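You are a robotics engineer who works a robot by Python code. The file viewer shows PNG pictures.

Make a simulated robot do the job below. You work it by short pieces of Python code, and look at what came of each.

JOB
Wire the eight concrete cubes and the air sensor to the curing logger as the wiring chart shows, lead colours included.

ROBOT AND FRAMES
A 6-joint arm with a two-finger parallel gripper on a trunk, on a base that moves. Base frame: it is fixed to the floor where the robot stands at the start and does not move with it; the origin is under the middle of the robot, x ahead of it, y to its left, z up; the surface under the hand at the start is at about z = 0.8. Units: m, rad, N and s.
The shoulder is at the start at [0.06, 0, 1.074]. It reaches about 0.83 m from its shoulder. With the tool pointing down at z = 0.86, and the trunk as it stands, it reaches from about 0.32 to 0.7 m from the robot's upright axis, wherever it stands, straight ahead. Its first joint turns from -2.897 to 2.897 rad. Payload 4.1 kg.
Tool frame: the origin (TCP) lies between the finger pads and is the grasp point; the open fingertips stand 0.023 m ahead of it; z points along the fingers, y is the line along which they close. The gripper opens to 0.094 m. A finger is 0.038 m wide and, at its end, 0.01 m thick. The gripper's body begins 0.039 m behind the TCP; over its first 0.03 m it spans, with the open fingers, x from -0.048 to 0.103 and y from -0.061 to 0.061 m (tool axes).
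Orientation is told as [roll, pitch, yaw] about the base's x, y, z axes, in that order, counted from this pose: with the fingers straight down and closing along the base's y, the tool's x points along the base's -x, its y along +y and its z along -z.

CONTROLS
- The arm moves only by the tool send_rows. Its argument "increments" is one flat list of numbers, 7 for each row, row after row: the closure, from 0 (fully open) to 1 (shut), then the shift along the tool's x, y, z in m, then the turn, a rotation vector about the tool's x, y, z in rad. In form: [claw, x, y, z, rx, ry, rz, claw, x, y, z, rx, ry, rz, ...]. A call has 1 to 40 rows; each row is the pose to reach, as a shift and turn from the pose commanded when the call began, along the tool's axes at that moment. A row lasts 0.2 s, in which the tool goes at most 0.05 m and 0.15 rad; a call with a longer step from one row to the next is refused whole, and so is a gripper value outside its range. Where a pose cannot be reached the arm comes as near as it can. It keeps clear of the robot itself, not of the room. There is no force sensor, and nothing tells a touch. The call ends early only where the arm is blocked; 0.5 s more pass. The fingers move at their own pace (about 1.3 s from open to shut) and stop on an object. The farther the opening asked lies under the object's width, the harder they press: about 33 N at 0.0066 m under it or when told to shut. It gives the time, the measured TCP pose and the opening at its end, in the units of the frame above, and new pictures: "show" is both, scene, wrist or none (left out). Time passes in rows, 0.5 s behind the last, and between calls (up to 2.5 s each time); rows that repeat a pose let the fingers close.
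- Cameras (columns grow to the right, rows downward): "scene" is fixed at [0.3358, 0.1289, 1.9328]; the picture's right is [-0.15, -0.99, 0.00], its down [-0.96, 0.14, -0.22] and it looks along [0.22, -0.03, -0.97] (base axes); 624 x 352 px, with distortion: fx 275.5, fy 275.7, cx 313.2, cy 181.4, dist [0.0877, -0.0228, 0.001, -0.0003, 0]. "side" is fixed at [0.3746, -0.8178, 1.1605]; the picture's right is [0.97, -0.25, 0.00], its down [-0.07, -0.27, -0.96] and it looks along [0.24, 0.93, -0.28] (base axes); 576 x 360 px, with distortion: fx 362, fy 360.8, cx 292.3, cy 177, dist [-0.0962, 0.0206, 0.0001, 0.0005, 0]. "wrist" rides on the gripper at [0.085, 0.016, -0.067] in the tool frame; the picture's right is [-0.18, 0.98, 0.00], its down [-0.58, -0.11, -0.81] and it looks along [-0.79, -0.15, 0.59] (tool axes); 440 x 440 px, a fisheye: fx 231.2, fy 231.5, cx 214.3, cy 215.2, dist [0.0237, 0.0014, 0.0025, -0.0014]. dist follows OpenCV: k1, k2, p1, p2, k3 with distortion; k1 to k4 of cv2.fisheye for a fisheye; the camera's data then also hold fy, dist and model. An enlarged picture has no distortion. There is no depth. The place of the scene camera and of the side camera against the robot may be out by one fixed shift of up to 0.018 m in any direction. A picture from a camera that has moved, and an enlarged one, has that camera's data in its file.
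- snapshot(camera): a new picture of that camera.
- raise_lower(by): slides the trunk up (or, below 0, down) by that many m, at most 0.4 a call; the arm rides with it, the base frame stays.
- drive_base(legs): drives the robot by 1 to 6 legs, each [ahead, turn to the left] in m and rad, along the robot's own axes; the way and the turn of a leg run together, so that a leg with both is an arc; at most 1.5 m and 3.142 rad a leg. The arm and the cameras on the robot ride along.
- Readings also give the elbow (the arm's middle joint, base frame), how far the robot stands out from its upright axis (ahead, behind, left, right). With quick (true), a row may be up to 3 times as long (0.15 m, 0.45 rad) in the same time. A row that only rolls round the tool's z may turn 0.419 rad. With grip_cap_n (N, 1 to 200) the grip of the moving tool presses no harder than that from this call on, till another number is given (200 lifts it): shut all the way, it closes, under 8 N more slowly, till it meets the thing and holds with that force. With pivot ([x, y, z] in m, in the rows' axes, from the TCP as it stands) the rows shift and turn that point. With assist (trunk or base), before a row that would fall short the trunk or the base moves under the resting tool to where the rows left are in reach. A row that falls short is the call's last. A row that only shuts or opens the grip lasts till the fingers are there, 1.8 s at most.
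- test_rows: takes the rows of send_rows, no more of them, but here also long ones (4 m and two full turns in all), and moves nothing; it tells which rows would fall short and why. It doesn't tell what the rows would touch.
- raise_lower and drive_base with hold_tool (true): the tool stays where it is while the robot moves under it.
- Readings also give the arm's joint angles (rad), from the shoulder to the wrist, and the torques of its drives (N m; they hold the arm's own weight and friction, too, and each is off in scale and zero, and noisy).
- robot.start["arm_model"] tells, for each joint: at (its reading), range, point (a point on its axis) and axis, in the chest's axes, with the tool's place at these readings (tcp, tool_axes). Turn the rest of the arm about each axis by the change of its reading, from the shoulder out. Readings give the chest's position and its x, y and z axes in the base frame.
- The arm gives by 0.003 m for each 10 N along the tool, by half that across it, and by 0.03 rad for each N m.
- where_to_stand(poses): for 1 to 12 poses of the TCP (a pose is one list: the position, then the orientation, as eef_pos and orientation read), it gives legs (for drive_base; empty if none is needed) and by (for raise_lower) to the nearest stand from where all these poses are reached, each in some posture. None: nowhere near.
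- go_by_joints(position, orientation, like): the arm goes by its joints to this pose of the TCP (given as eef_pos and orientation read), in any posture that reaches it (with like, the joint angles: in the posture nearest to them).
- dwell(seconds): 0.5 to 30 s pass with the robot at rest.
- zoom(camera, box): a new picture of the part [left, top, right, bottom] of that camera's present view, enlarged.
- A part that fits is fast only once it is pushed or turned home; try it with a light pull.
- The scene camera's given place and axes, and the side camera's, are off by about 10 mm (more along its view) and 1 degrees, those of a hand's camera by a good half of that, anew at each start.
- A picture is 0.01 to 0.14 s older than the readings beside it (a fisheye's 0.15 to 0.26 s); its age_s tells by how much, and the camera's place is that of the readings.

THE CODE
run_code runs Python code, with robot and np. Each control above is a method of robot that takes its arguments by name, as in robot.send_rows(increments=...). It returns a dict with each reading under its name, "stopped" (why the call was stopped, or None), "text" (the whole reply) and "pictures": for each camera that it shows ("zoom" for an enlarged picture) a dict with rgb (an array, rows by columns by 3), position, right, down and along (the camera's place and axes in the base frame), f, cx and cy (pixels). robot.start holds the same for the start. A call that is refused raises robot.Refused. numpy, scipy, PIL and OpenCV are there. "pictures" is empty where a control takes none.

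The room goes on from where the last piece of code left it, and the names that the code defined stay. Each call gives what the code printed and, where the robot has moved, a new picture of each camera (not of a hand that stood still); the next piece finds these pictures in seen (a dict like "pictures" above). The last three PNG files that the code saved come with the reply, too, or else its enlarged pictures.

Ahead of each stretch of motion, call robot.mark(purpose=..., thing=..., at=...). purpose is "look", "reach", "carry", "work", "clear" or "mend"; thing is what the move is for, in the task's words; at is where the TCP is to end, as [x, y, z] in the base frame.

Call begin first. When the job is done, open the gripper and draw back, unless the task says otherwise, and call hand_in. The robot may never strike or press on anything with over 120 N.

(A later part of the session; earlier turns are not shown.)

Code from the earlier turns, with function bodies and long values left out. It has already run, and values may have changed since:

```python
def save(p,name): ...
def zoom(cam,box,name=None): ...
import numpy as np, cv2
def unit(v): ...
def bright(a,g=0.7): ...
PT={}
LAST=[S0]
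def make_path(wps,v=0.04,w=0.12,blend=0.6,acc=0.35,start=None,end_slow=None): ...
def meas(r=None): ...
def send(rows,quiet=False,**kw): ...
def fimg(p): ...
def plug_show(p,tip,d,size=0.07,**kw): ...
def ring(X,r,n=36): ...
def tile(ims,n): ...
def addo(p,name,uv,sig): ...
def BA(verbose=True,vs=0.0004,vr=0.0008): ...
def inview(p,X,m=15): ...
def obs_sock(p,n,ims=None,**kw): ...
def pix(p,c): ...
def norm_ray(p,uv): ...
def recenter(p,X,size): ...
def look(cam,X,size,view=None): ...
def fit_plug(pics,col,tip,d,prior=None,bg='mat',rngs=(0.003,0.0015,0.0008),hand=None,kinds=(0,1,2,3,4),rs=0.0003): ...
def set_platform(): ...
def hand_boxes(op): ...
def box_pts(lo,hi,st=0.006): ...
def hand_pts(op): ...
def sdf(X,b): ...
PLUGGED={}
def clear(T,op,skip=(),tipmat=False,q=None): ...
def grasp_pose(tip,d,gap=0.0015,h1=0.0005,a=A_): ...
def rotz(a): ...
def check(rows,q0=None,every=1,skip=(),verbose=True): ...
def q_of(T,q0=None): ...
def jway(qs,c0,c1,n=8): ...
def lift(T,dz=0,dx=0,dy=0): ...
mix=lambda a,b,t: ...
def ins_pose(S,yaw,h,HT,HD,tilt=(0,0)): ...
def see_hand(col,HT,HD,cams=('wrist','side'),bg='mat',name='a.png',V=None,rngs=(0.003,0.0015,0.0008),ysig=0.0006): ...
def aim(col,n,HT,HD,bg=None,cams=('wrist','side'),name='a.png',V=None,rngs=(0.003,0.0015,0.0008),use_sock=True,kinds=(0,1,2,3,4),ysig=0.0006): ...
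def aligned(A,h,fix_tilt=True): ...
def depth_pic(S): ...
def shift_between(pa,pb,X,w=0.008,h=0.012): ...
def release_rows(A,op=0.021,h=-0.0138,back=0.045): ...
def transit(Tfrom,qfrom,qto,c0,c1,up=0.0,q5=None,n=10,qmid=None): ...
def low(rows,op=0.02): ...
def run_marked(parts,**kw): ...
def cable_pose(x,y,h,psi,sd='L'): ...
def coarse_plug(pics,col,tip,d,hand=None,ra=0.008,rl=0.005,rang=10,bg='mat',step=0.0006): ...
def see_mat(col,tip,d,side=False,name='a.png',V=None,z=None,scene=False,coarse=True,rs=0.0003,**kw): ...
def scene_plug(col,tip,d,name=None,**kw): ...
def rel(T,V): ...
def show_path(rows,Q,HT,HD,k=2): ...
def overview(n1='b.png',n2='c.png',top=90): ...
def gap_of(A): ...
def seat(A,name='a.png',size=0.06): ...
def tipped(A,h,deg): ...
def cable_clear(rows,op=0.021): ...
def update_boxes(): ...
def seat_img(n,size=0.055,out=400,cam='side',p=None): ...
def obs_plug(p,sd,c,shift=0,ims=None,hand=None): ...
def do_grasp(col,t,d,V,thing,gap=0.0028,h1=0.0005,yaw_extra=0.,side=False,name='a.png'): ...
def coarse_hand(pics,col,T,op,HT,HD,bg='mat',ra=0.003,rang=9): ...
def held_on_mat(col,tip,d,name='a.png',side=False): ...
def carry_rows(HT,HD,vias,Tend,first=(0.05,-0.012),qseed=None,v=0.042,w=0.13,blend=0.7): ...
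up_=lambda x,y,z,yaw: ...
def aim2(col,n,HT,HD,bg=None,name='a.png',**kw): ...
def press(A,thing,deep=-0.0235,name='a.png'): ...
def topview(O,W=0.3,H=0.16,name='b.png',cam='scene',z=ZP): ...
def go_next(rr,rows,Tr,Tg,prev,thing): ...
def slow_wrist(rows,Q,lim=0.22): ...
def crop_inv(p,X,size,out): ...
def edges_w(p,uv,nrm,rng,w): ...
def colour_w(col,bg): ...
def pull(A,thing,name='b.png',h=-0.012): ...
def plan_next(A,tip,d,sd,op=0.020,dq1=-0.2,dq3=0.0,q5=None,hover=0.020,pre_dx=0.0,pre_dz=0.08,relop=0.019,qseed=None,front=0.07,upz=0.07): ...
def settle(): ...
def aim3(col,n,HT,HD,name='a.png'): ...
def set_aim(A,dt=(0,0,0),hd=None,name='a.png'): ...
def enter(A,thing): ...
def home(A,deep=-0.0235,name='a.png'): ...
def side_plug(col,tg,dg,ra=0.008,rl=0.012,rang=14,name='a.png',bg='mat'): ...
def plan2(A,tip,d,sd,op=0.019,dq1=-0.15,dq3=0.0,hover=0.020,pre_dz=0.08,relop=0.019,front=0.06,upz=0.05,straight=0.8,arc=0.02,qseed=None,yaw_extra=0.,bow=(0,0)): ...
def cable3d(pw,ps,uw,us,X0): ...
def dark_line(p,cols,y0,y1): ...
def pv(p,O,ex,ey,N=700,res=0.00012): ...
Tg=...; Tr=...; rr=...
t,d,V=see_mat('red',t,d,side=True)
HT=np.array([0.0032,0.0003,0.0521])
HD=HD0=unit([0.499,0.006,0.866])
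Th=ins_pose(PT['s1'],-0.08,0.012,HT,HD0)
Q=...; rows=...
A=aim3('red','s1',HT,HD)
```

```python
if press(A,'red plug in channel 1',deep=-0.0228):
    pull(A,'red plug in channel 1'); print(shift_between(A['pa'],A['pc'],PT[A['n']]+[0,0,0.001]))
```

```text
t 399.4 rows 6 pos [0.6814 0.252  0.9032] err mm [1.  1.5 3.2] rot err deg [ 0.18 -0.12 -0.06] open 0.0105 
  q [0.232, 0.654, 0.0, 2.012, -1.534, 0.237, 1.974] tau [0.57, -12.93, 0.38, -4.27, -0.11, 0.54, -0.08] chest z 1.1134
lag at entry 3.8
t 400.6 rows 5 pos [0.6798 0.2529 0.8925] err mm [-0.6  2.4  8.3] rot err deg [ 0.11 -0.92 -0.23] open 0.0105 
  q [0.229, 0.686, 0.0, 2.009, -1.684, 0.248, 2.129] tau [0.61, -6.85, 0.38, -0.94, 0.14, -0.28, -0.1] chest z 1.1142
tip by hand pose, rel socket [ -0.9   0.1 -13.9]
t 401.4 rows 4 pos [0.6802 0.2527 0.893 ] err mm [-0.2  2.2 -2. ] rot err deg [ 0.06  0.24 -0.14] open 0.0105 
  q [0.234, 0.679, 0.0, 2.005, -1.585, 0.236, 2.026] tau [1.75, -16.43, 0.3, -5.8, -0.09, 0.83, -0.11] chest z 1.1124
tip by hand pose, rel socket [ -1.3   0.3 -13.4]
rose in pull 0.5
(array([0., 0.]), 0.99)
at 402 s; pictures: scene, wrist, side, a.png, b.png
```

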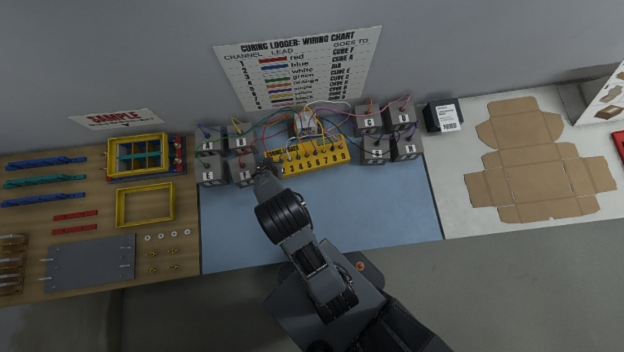

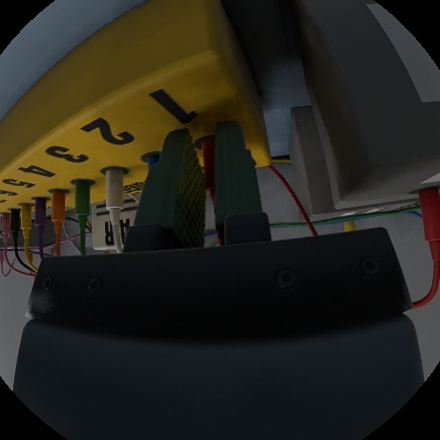

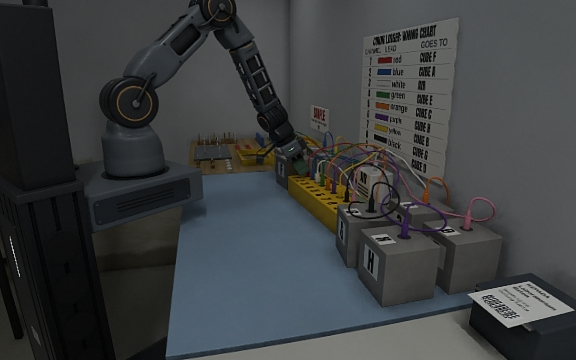

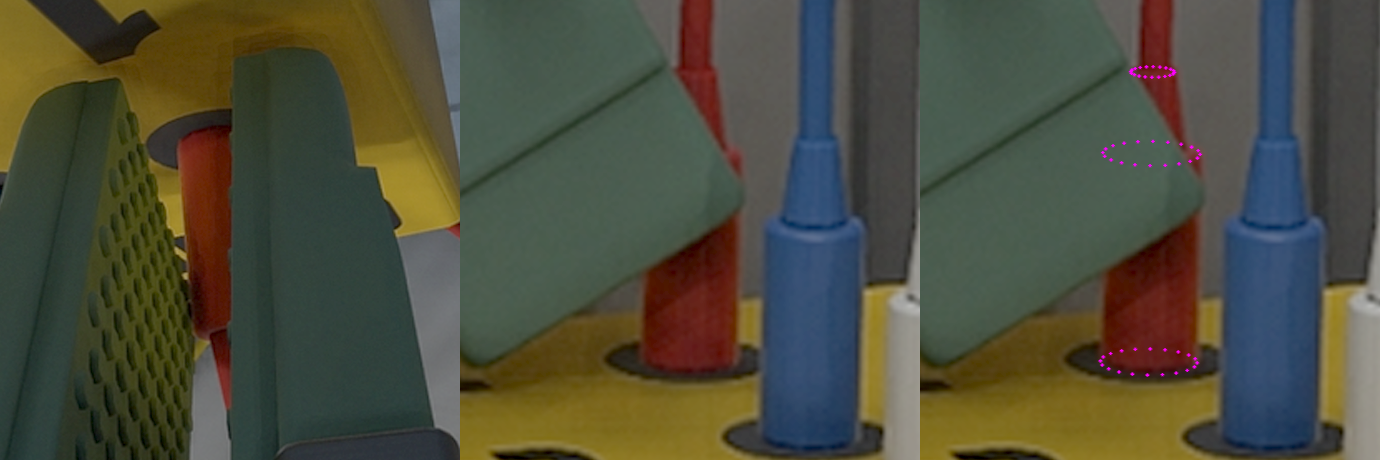

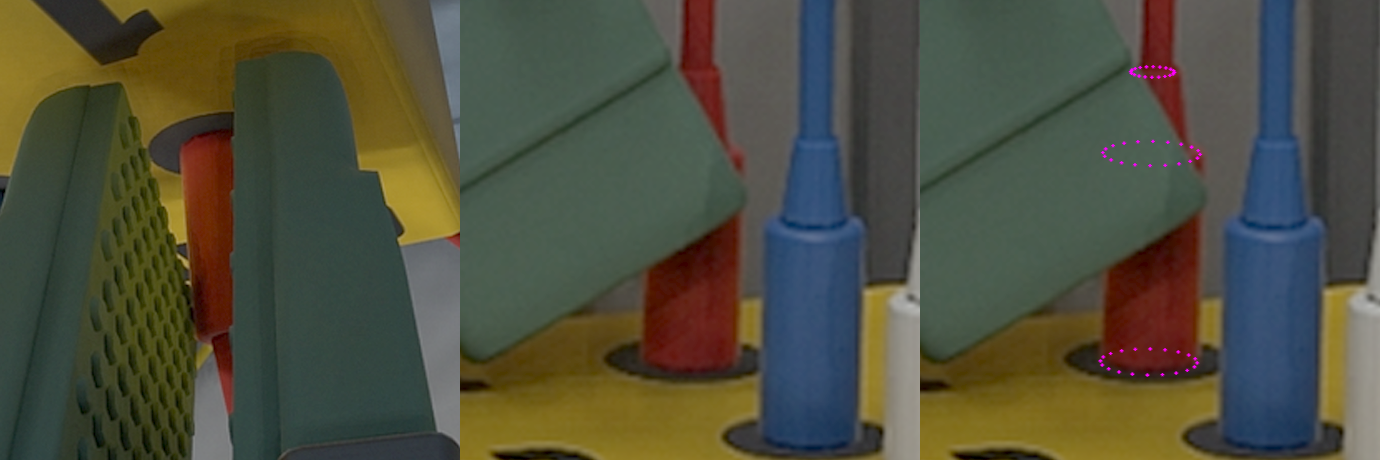

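```python
PLUGGED['s1']='red'
rr,Tr,c=release_rows(A,op=0.018,back=0.035); T0_=aligned(A,-0.0138); u=unit([-T0_[1][0,2],-T0_[1][1,2],0])
T2=(T0_[0]+0.06*u+[0,0,0.075],T0_[1]); T3=(T0_[0]+0.12*u+[0,0,0.15],T0_[1])
rows=make_path([(*Tr,c,0.5),(*T2,c,0.8),(*T3,0.0,0.45)],start=(rr[-1][1],rr[-1][2],c),v=0.045,w=0.135,blend=0.7)
Q=check(rows[2:],q0=LAST[0]['joint angles'],skip=['s1']); print([round(r[0],2) for r in rows])
robot.mark(purpose='clear',thing='red plug in channel 1',at=list(map(float,T3[0])))
send(rr); send(rows)
LAST[0]=robot.dwell(seconds=1.5); print(LAST[0]['opening'])
def lab(im,s):
    im=np.ascontiguousarray(im); cv2.putText(im,s,(5,22),cv2.FONT_HERSHEY_SIMPLEX,0.7,(255,255,255),2); return im
N1=['s%d'%i for i in range(1,10)]; N2=['sA','sB','sC','sD','sE','sF','sG','sH','sAIR']
for N,nm in ((N1,'a.png'),(N2,'b.png')):
    ims=[lab(seat_img(n,out=380),n[1:]) for n in N]; save(np.vstack([np.hstack(ims[i:i+3]) for i in (0,3,6)]),nm)
a=zoom('scene',[185,10,445,200]); save(cv2.resize(bright(a['rgb'],0.7),None,fx=2.4,fy=2.4,interpolation=cv2.INTER_CUBIC),'c.png')
```

```text
rows 9 step 0.031 0.0 max dq [0.03 0.11 0.08 0.16 0.04 0.14] limit margin [2.63 1.38 0.21 1.28 1.56 0.98] min|q5| 0.24 clear (26.0, 's2', 'tip-', 0) q end [ 0.04  0.05  0.    2.36 -0.82  0.45  1.38]
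[0.81, 0.81, 0.81, 0.81, 0.77, 0.6, 0.43, 0.26, 0.08, 0.0, 0.0]
t 402.7 rows 3 pos [0.6814 0.2505 0.8939] err mm [1.  0.  0.7] rot err deg [ 0.11 -0.29 -0.14] open 0.0178 
  q [0.23, 0.677, 0.0, 2.009, -1.621, 0.241, 2.063] tau [-0.02, -14.81, 0.36, -5.31, -0.1, 0.35, -0.11] chest z 1.1127
t 405.2 rows 11 pos [0.5622 0.2609 1.0432] err mm [ 1.4  0.5 -0. ] rot err deg [ 0.11  0.23 -0.  ] open 0.0935 
  q [0.044, 0.052, 0.0, 2.353, -0.801, 0.449, 1.367] tau [-0.04, -8.22, 0.32, -6.72, -0.26, -0.1, -0.12] chest z 1.1126
0.0935
at 407 s; pictures: scene, wrist, side, a.png, b.png, c.png
```

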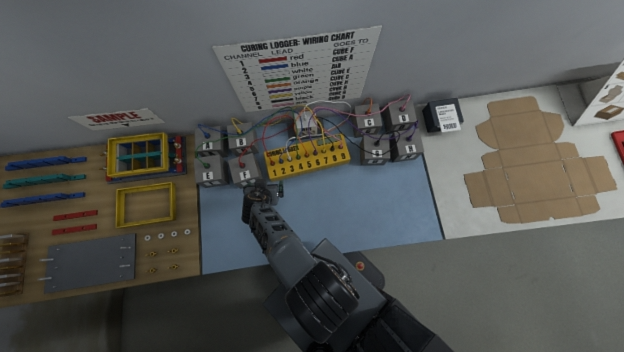

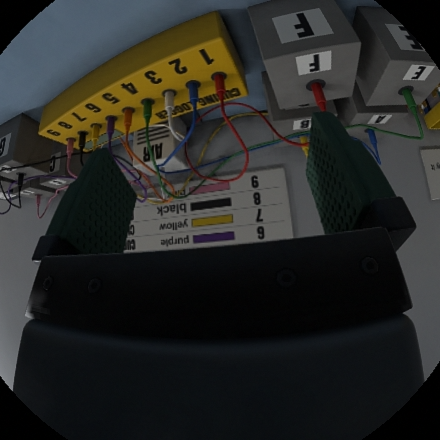

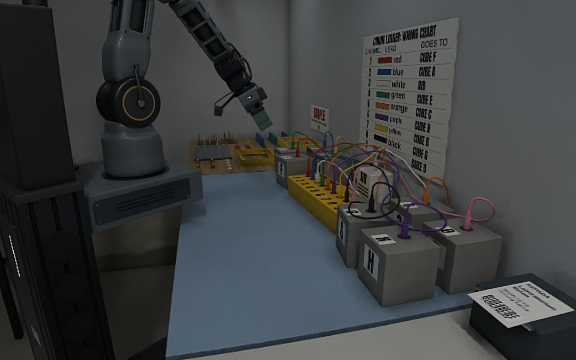

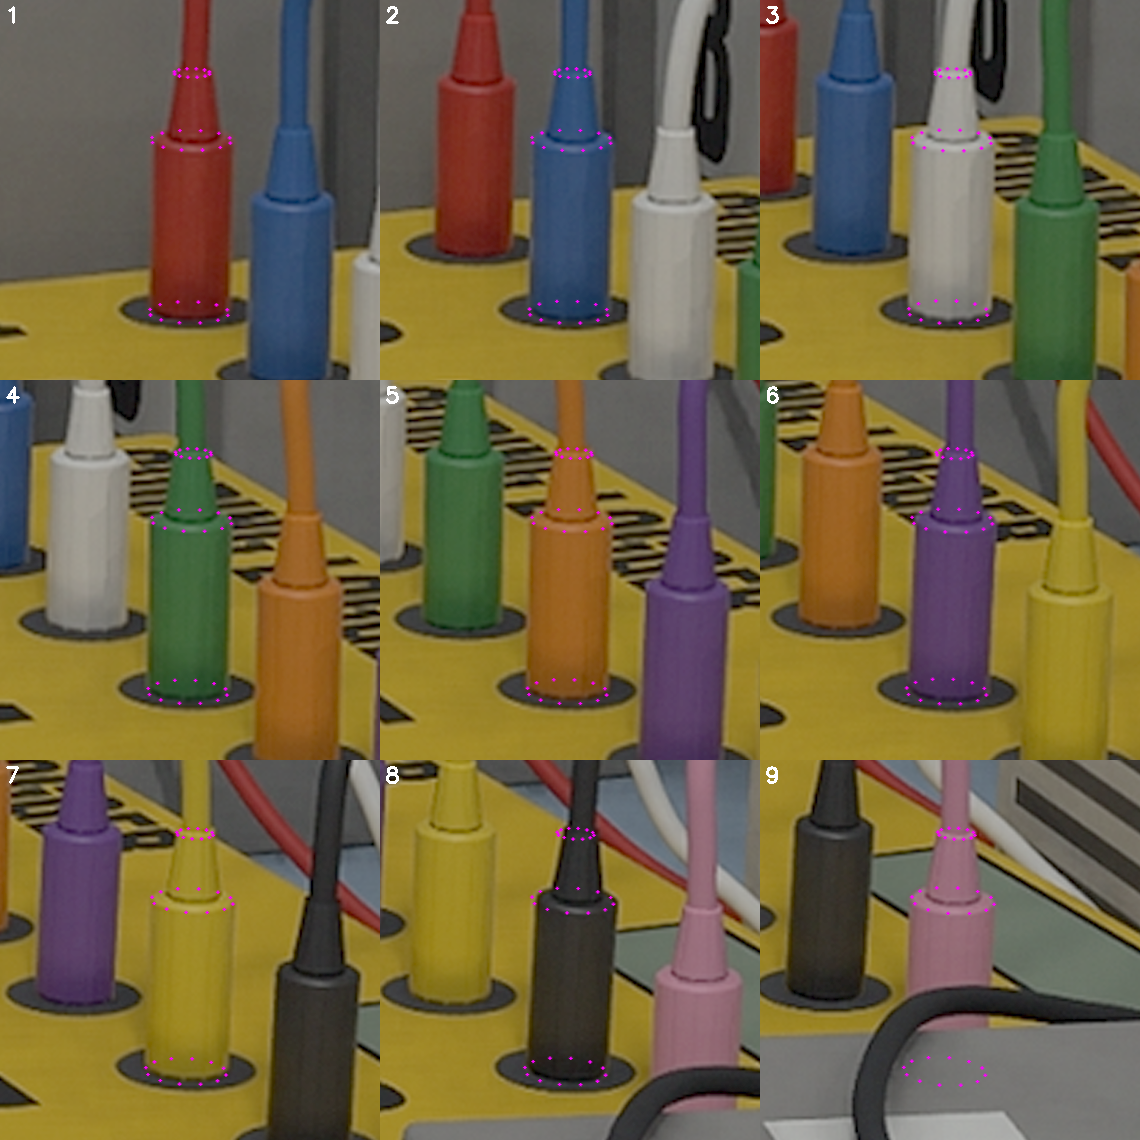

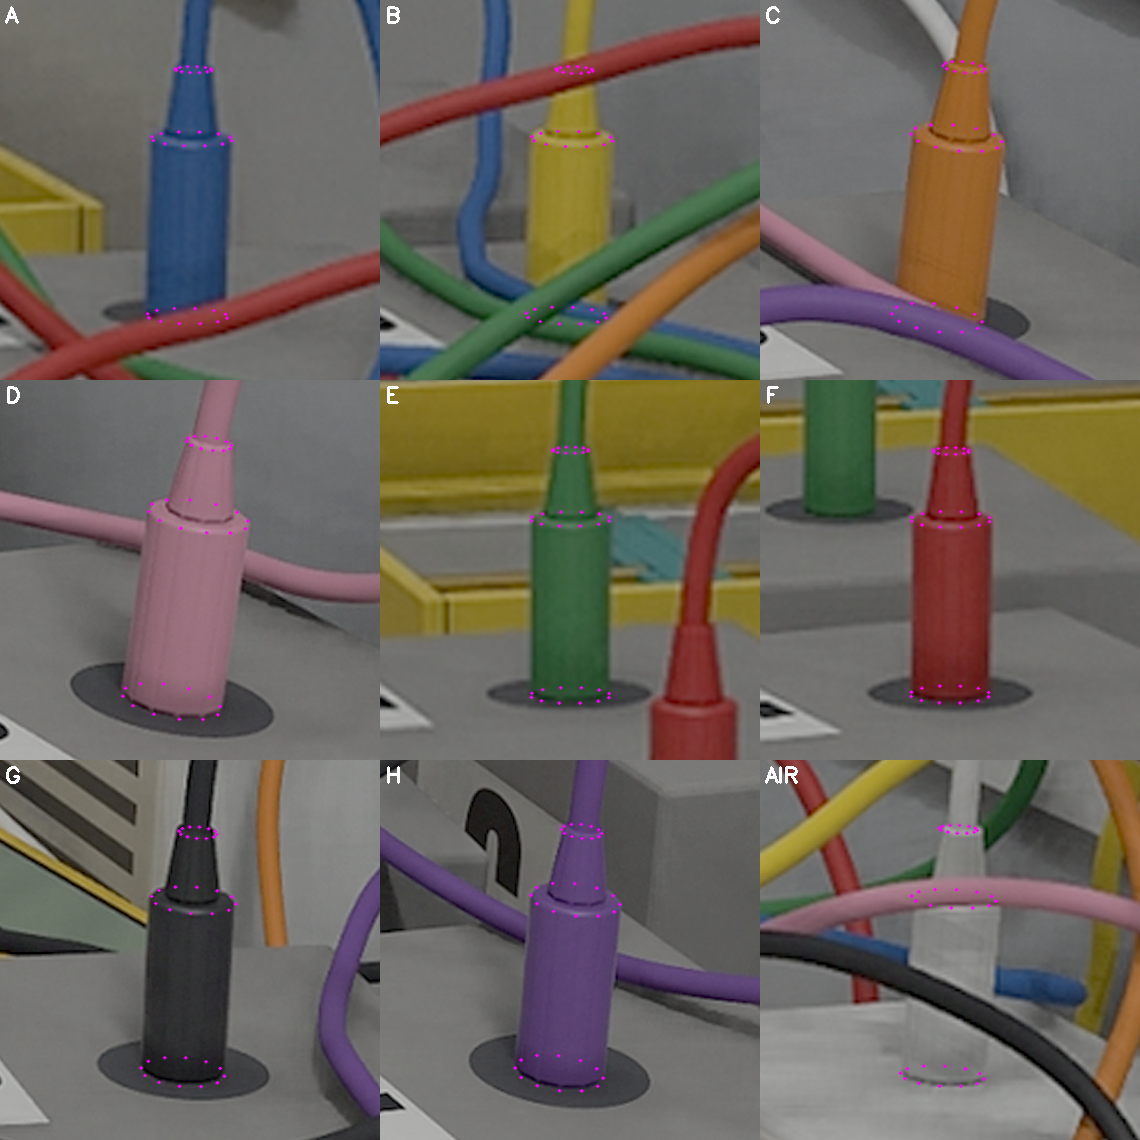

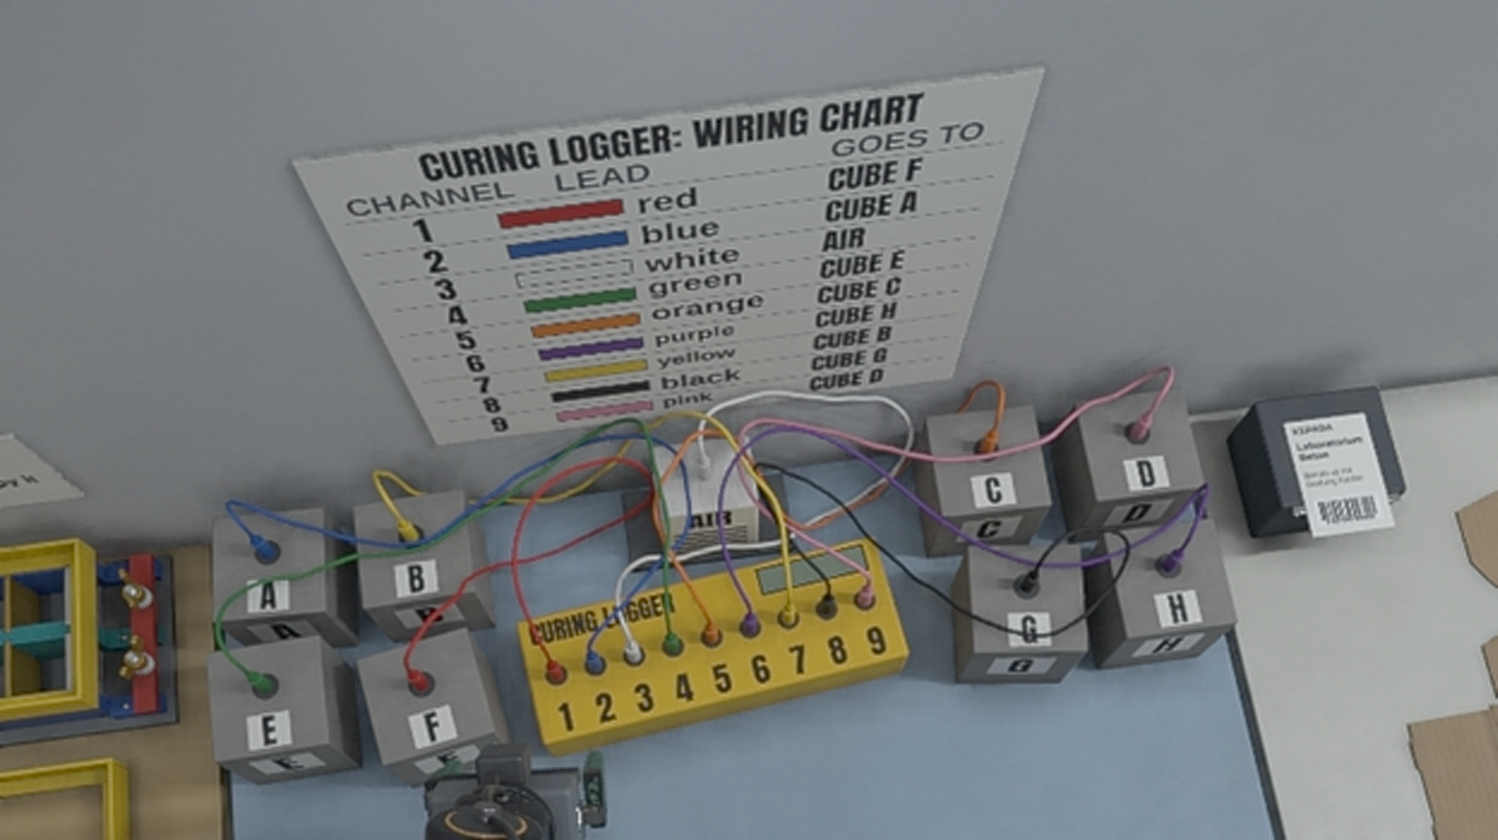

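```python
p0=robot.start['pictures']['scene']['rgb']; p1=robot.snapshot(camera='scene')['pictures']['scene']['rgb']
df=np.abs(cv2.GaussianBlur(p0,(0,0),0.7).astype(int)-cv2.GaussianBlur(p1,(0,0),0.7).astype(int)).max(2)
im=np.vstack([p0[60:300],p1[60:300],np.repeat(np.clip(df*4,0,255).astype(np.uint8)[60:300,:,None],3,2)])
save(cv2.resize(im,None,fx=2,fy=2,interpolation=cv2.INTER_CUBIC),'a.png')
print(clear(meas(),0.094))
```

```text
[(137.2, 'F', 'tip+'), (143.0, 'sF', 'tip+'), (176.4, 's2', 'tip-')]
at 407 s; pictures: a.png
```

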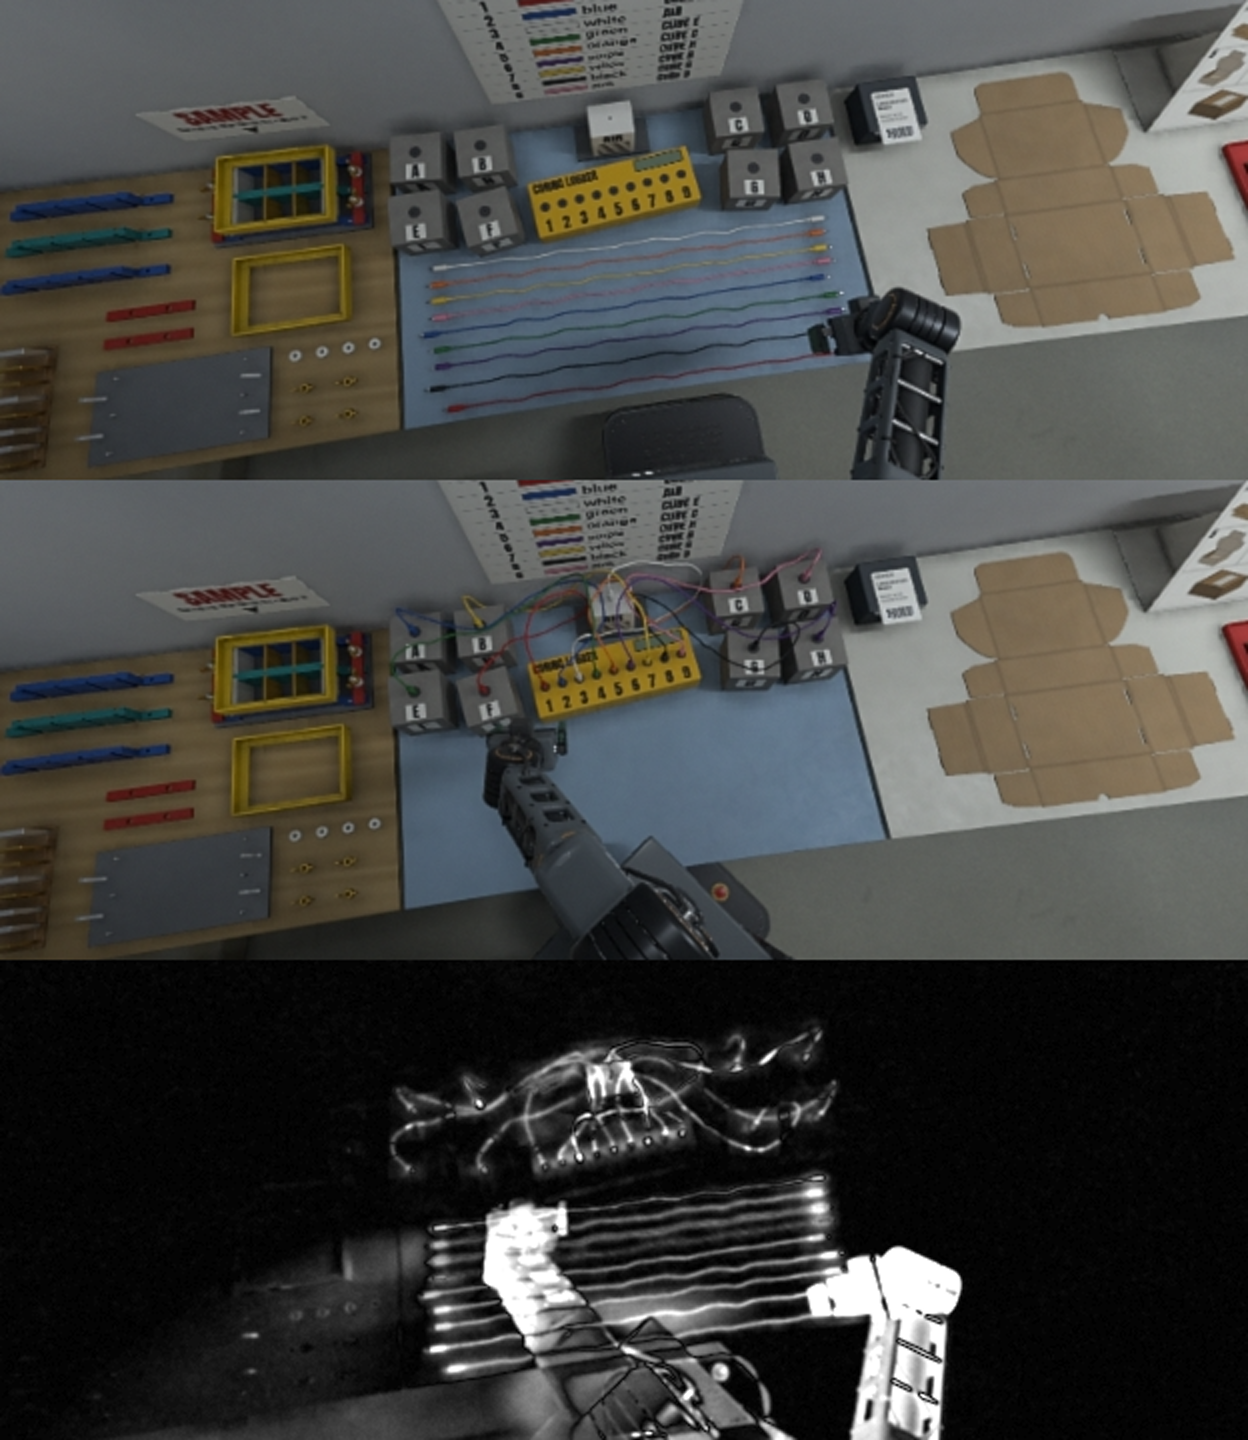

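Request:
hand_in()

```text
Handed in.
```

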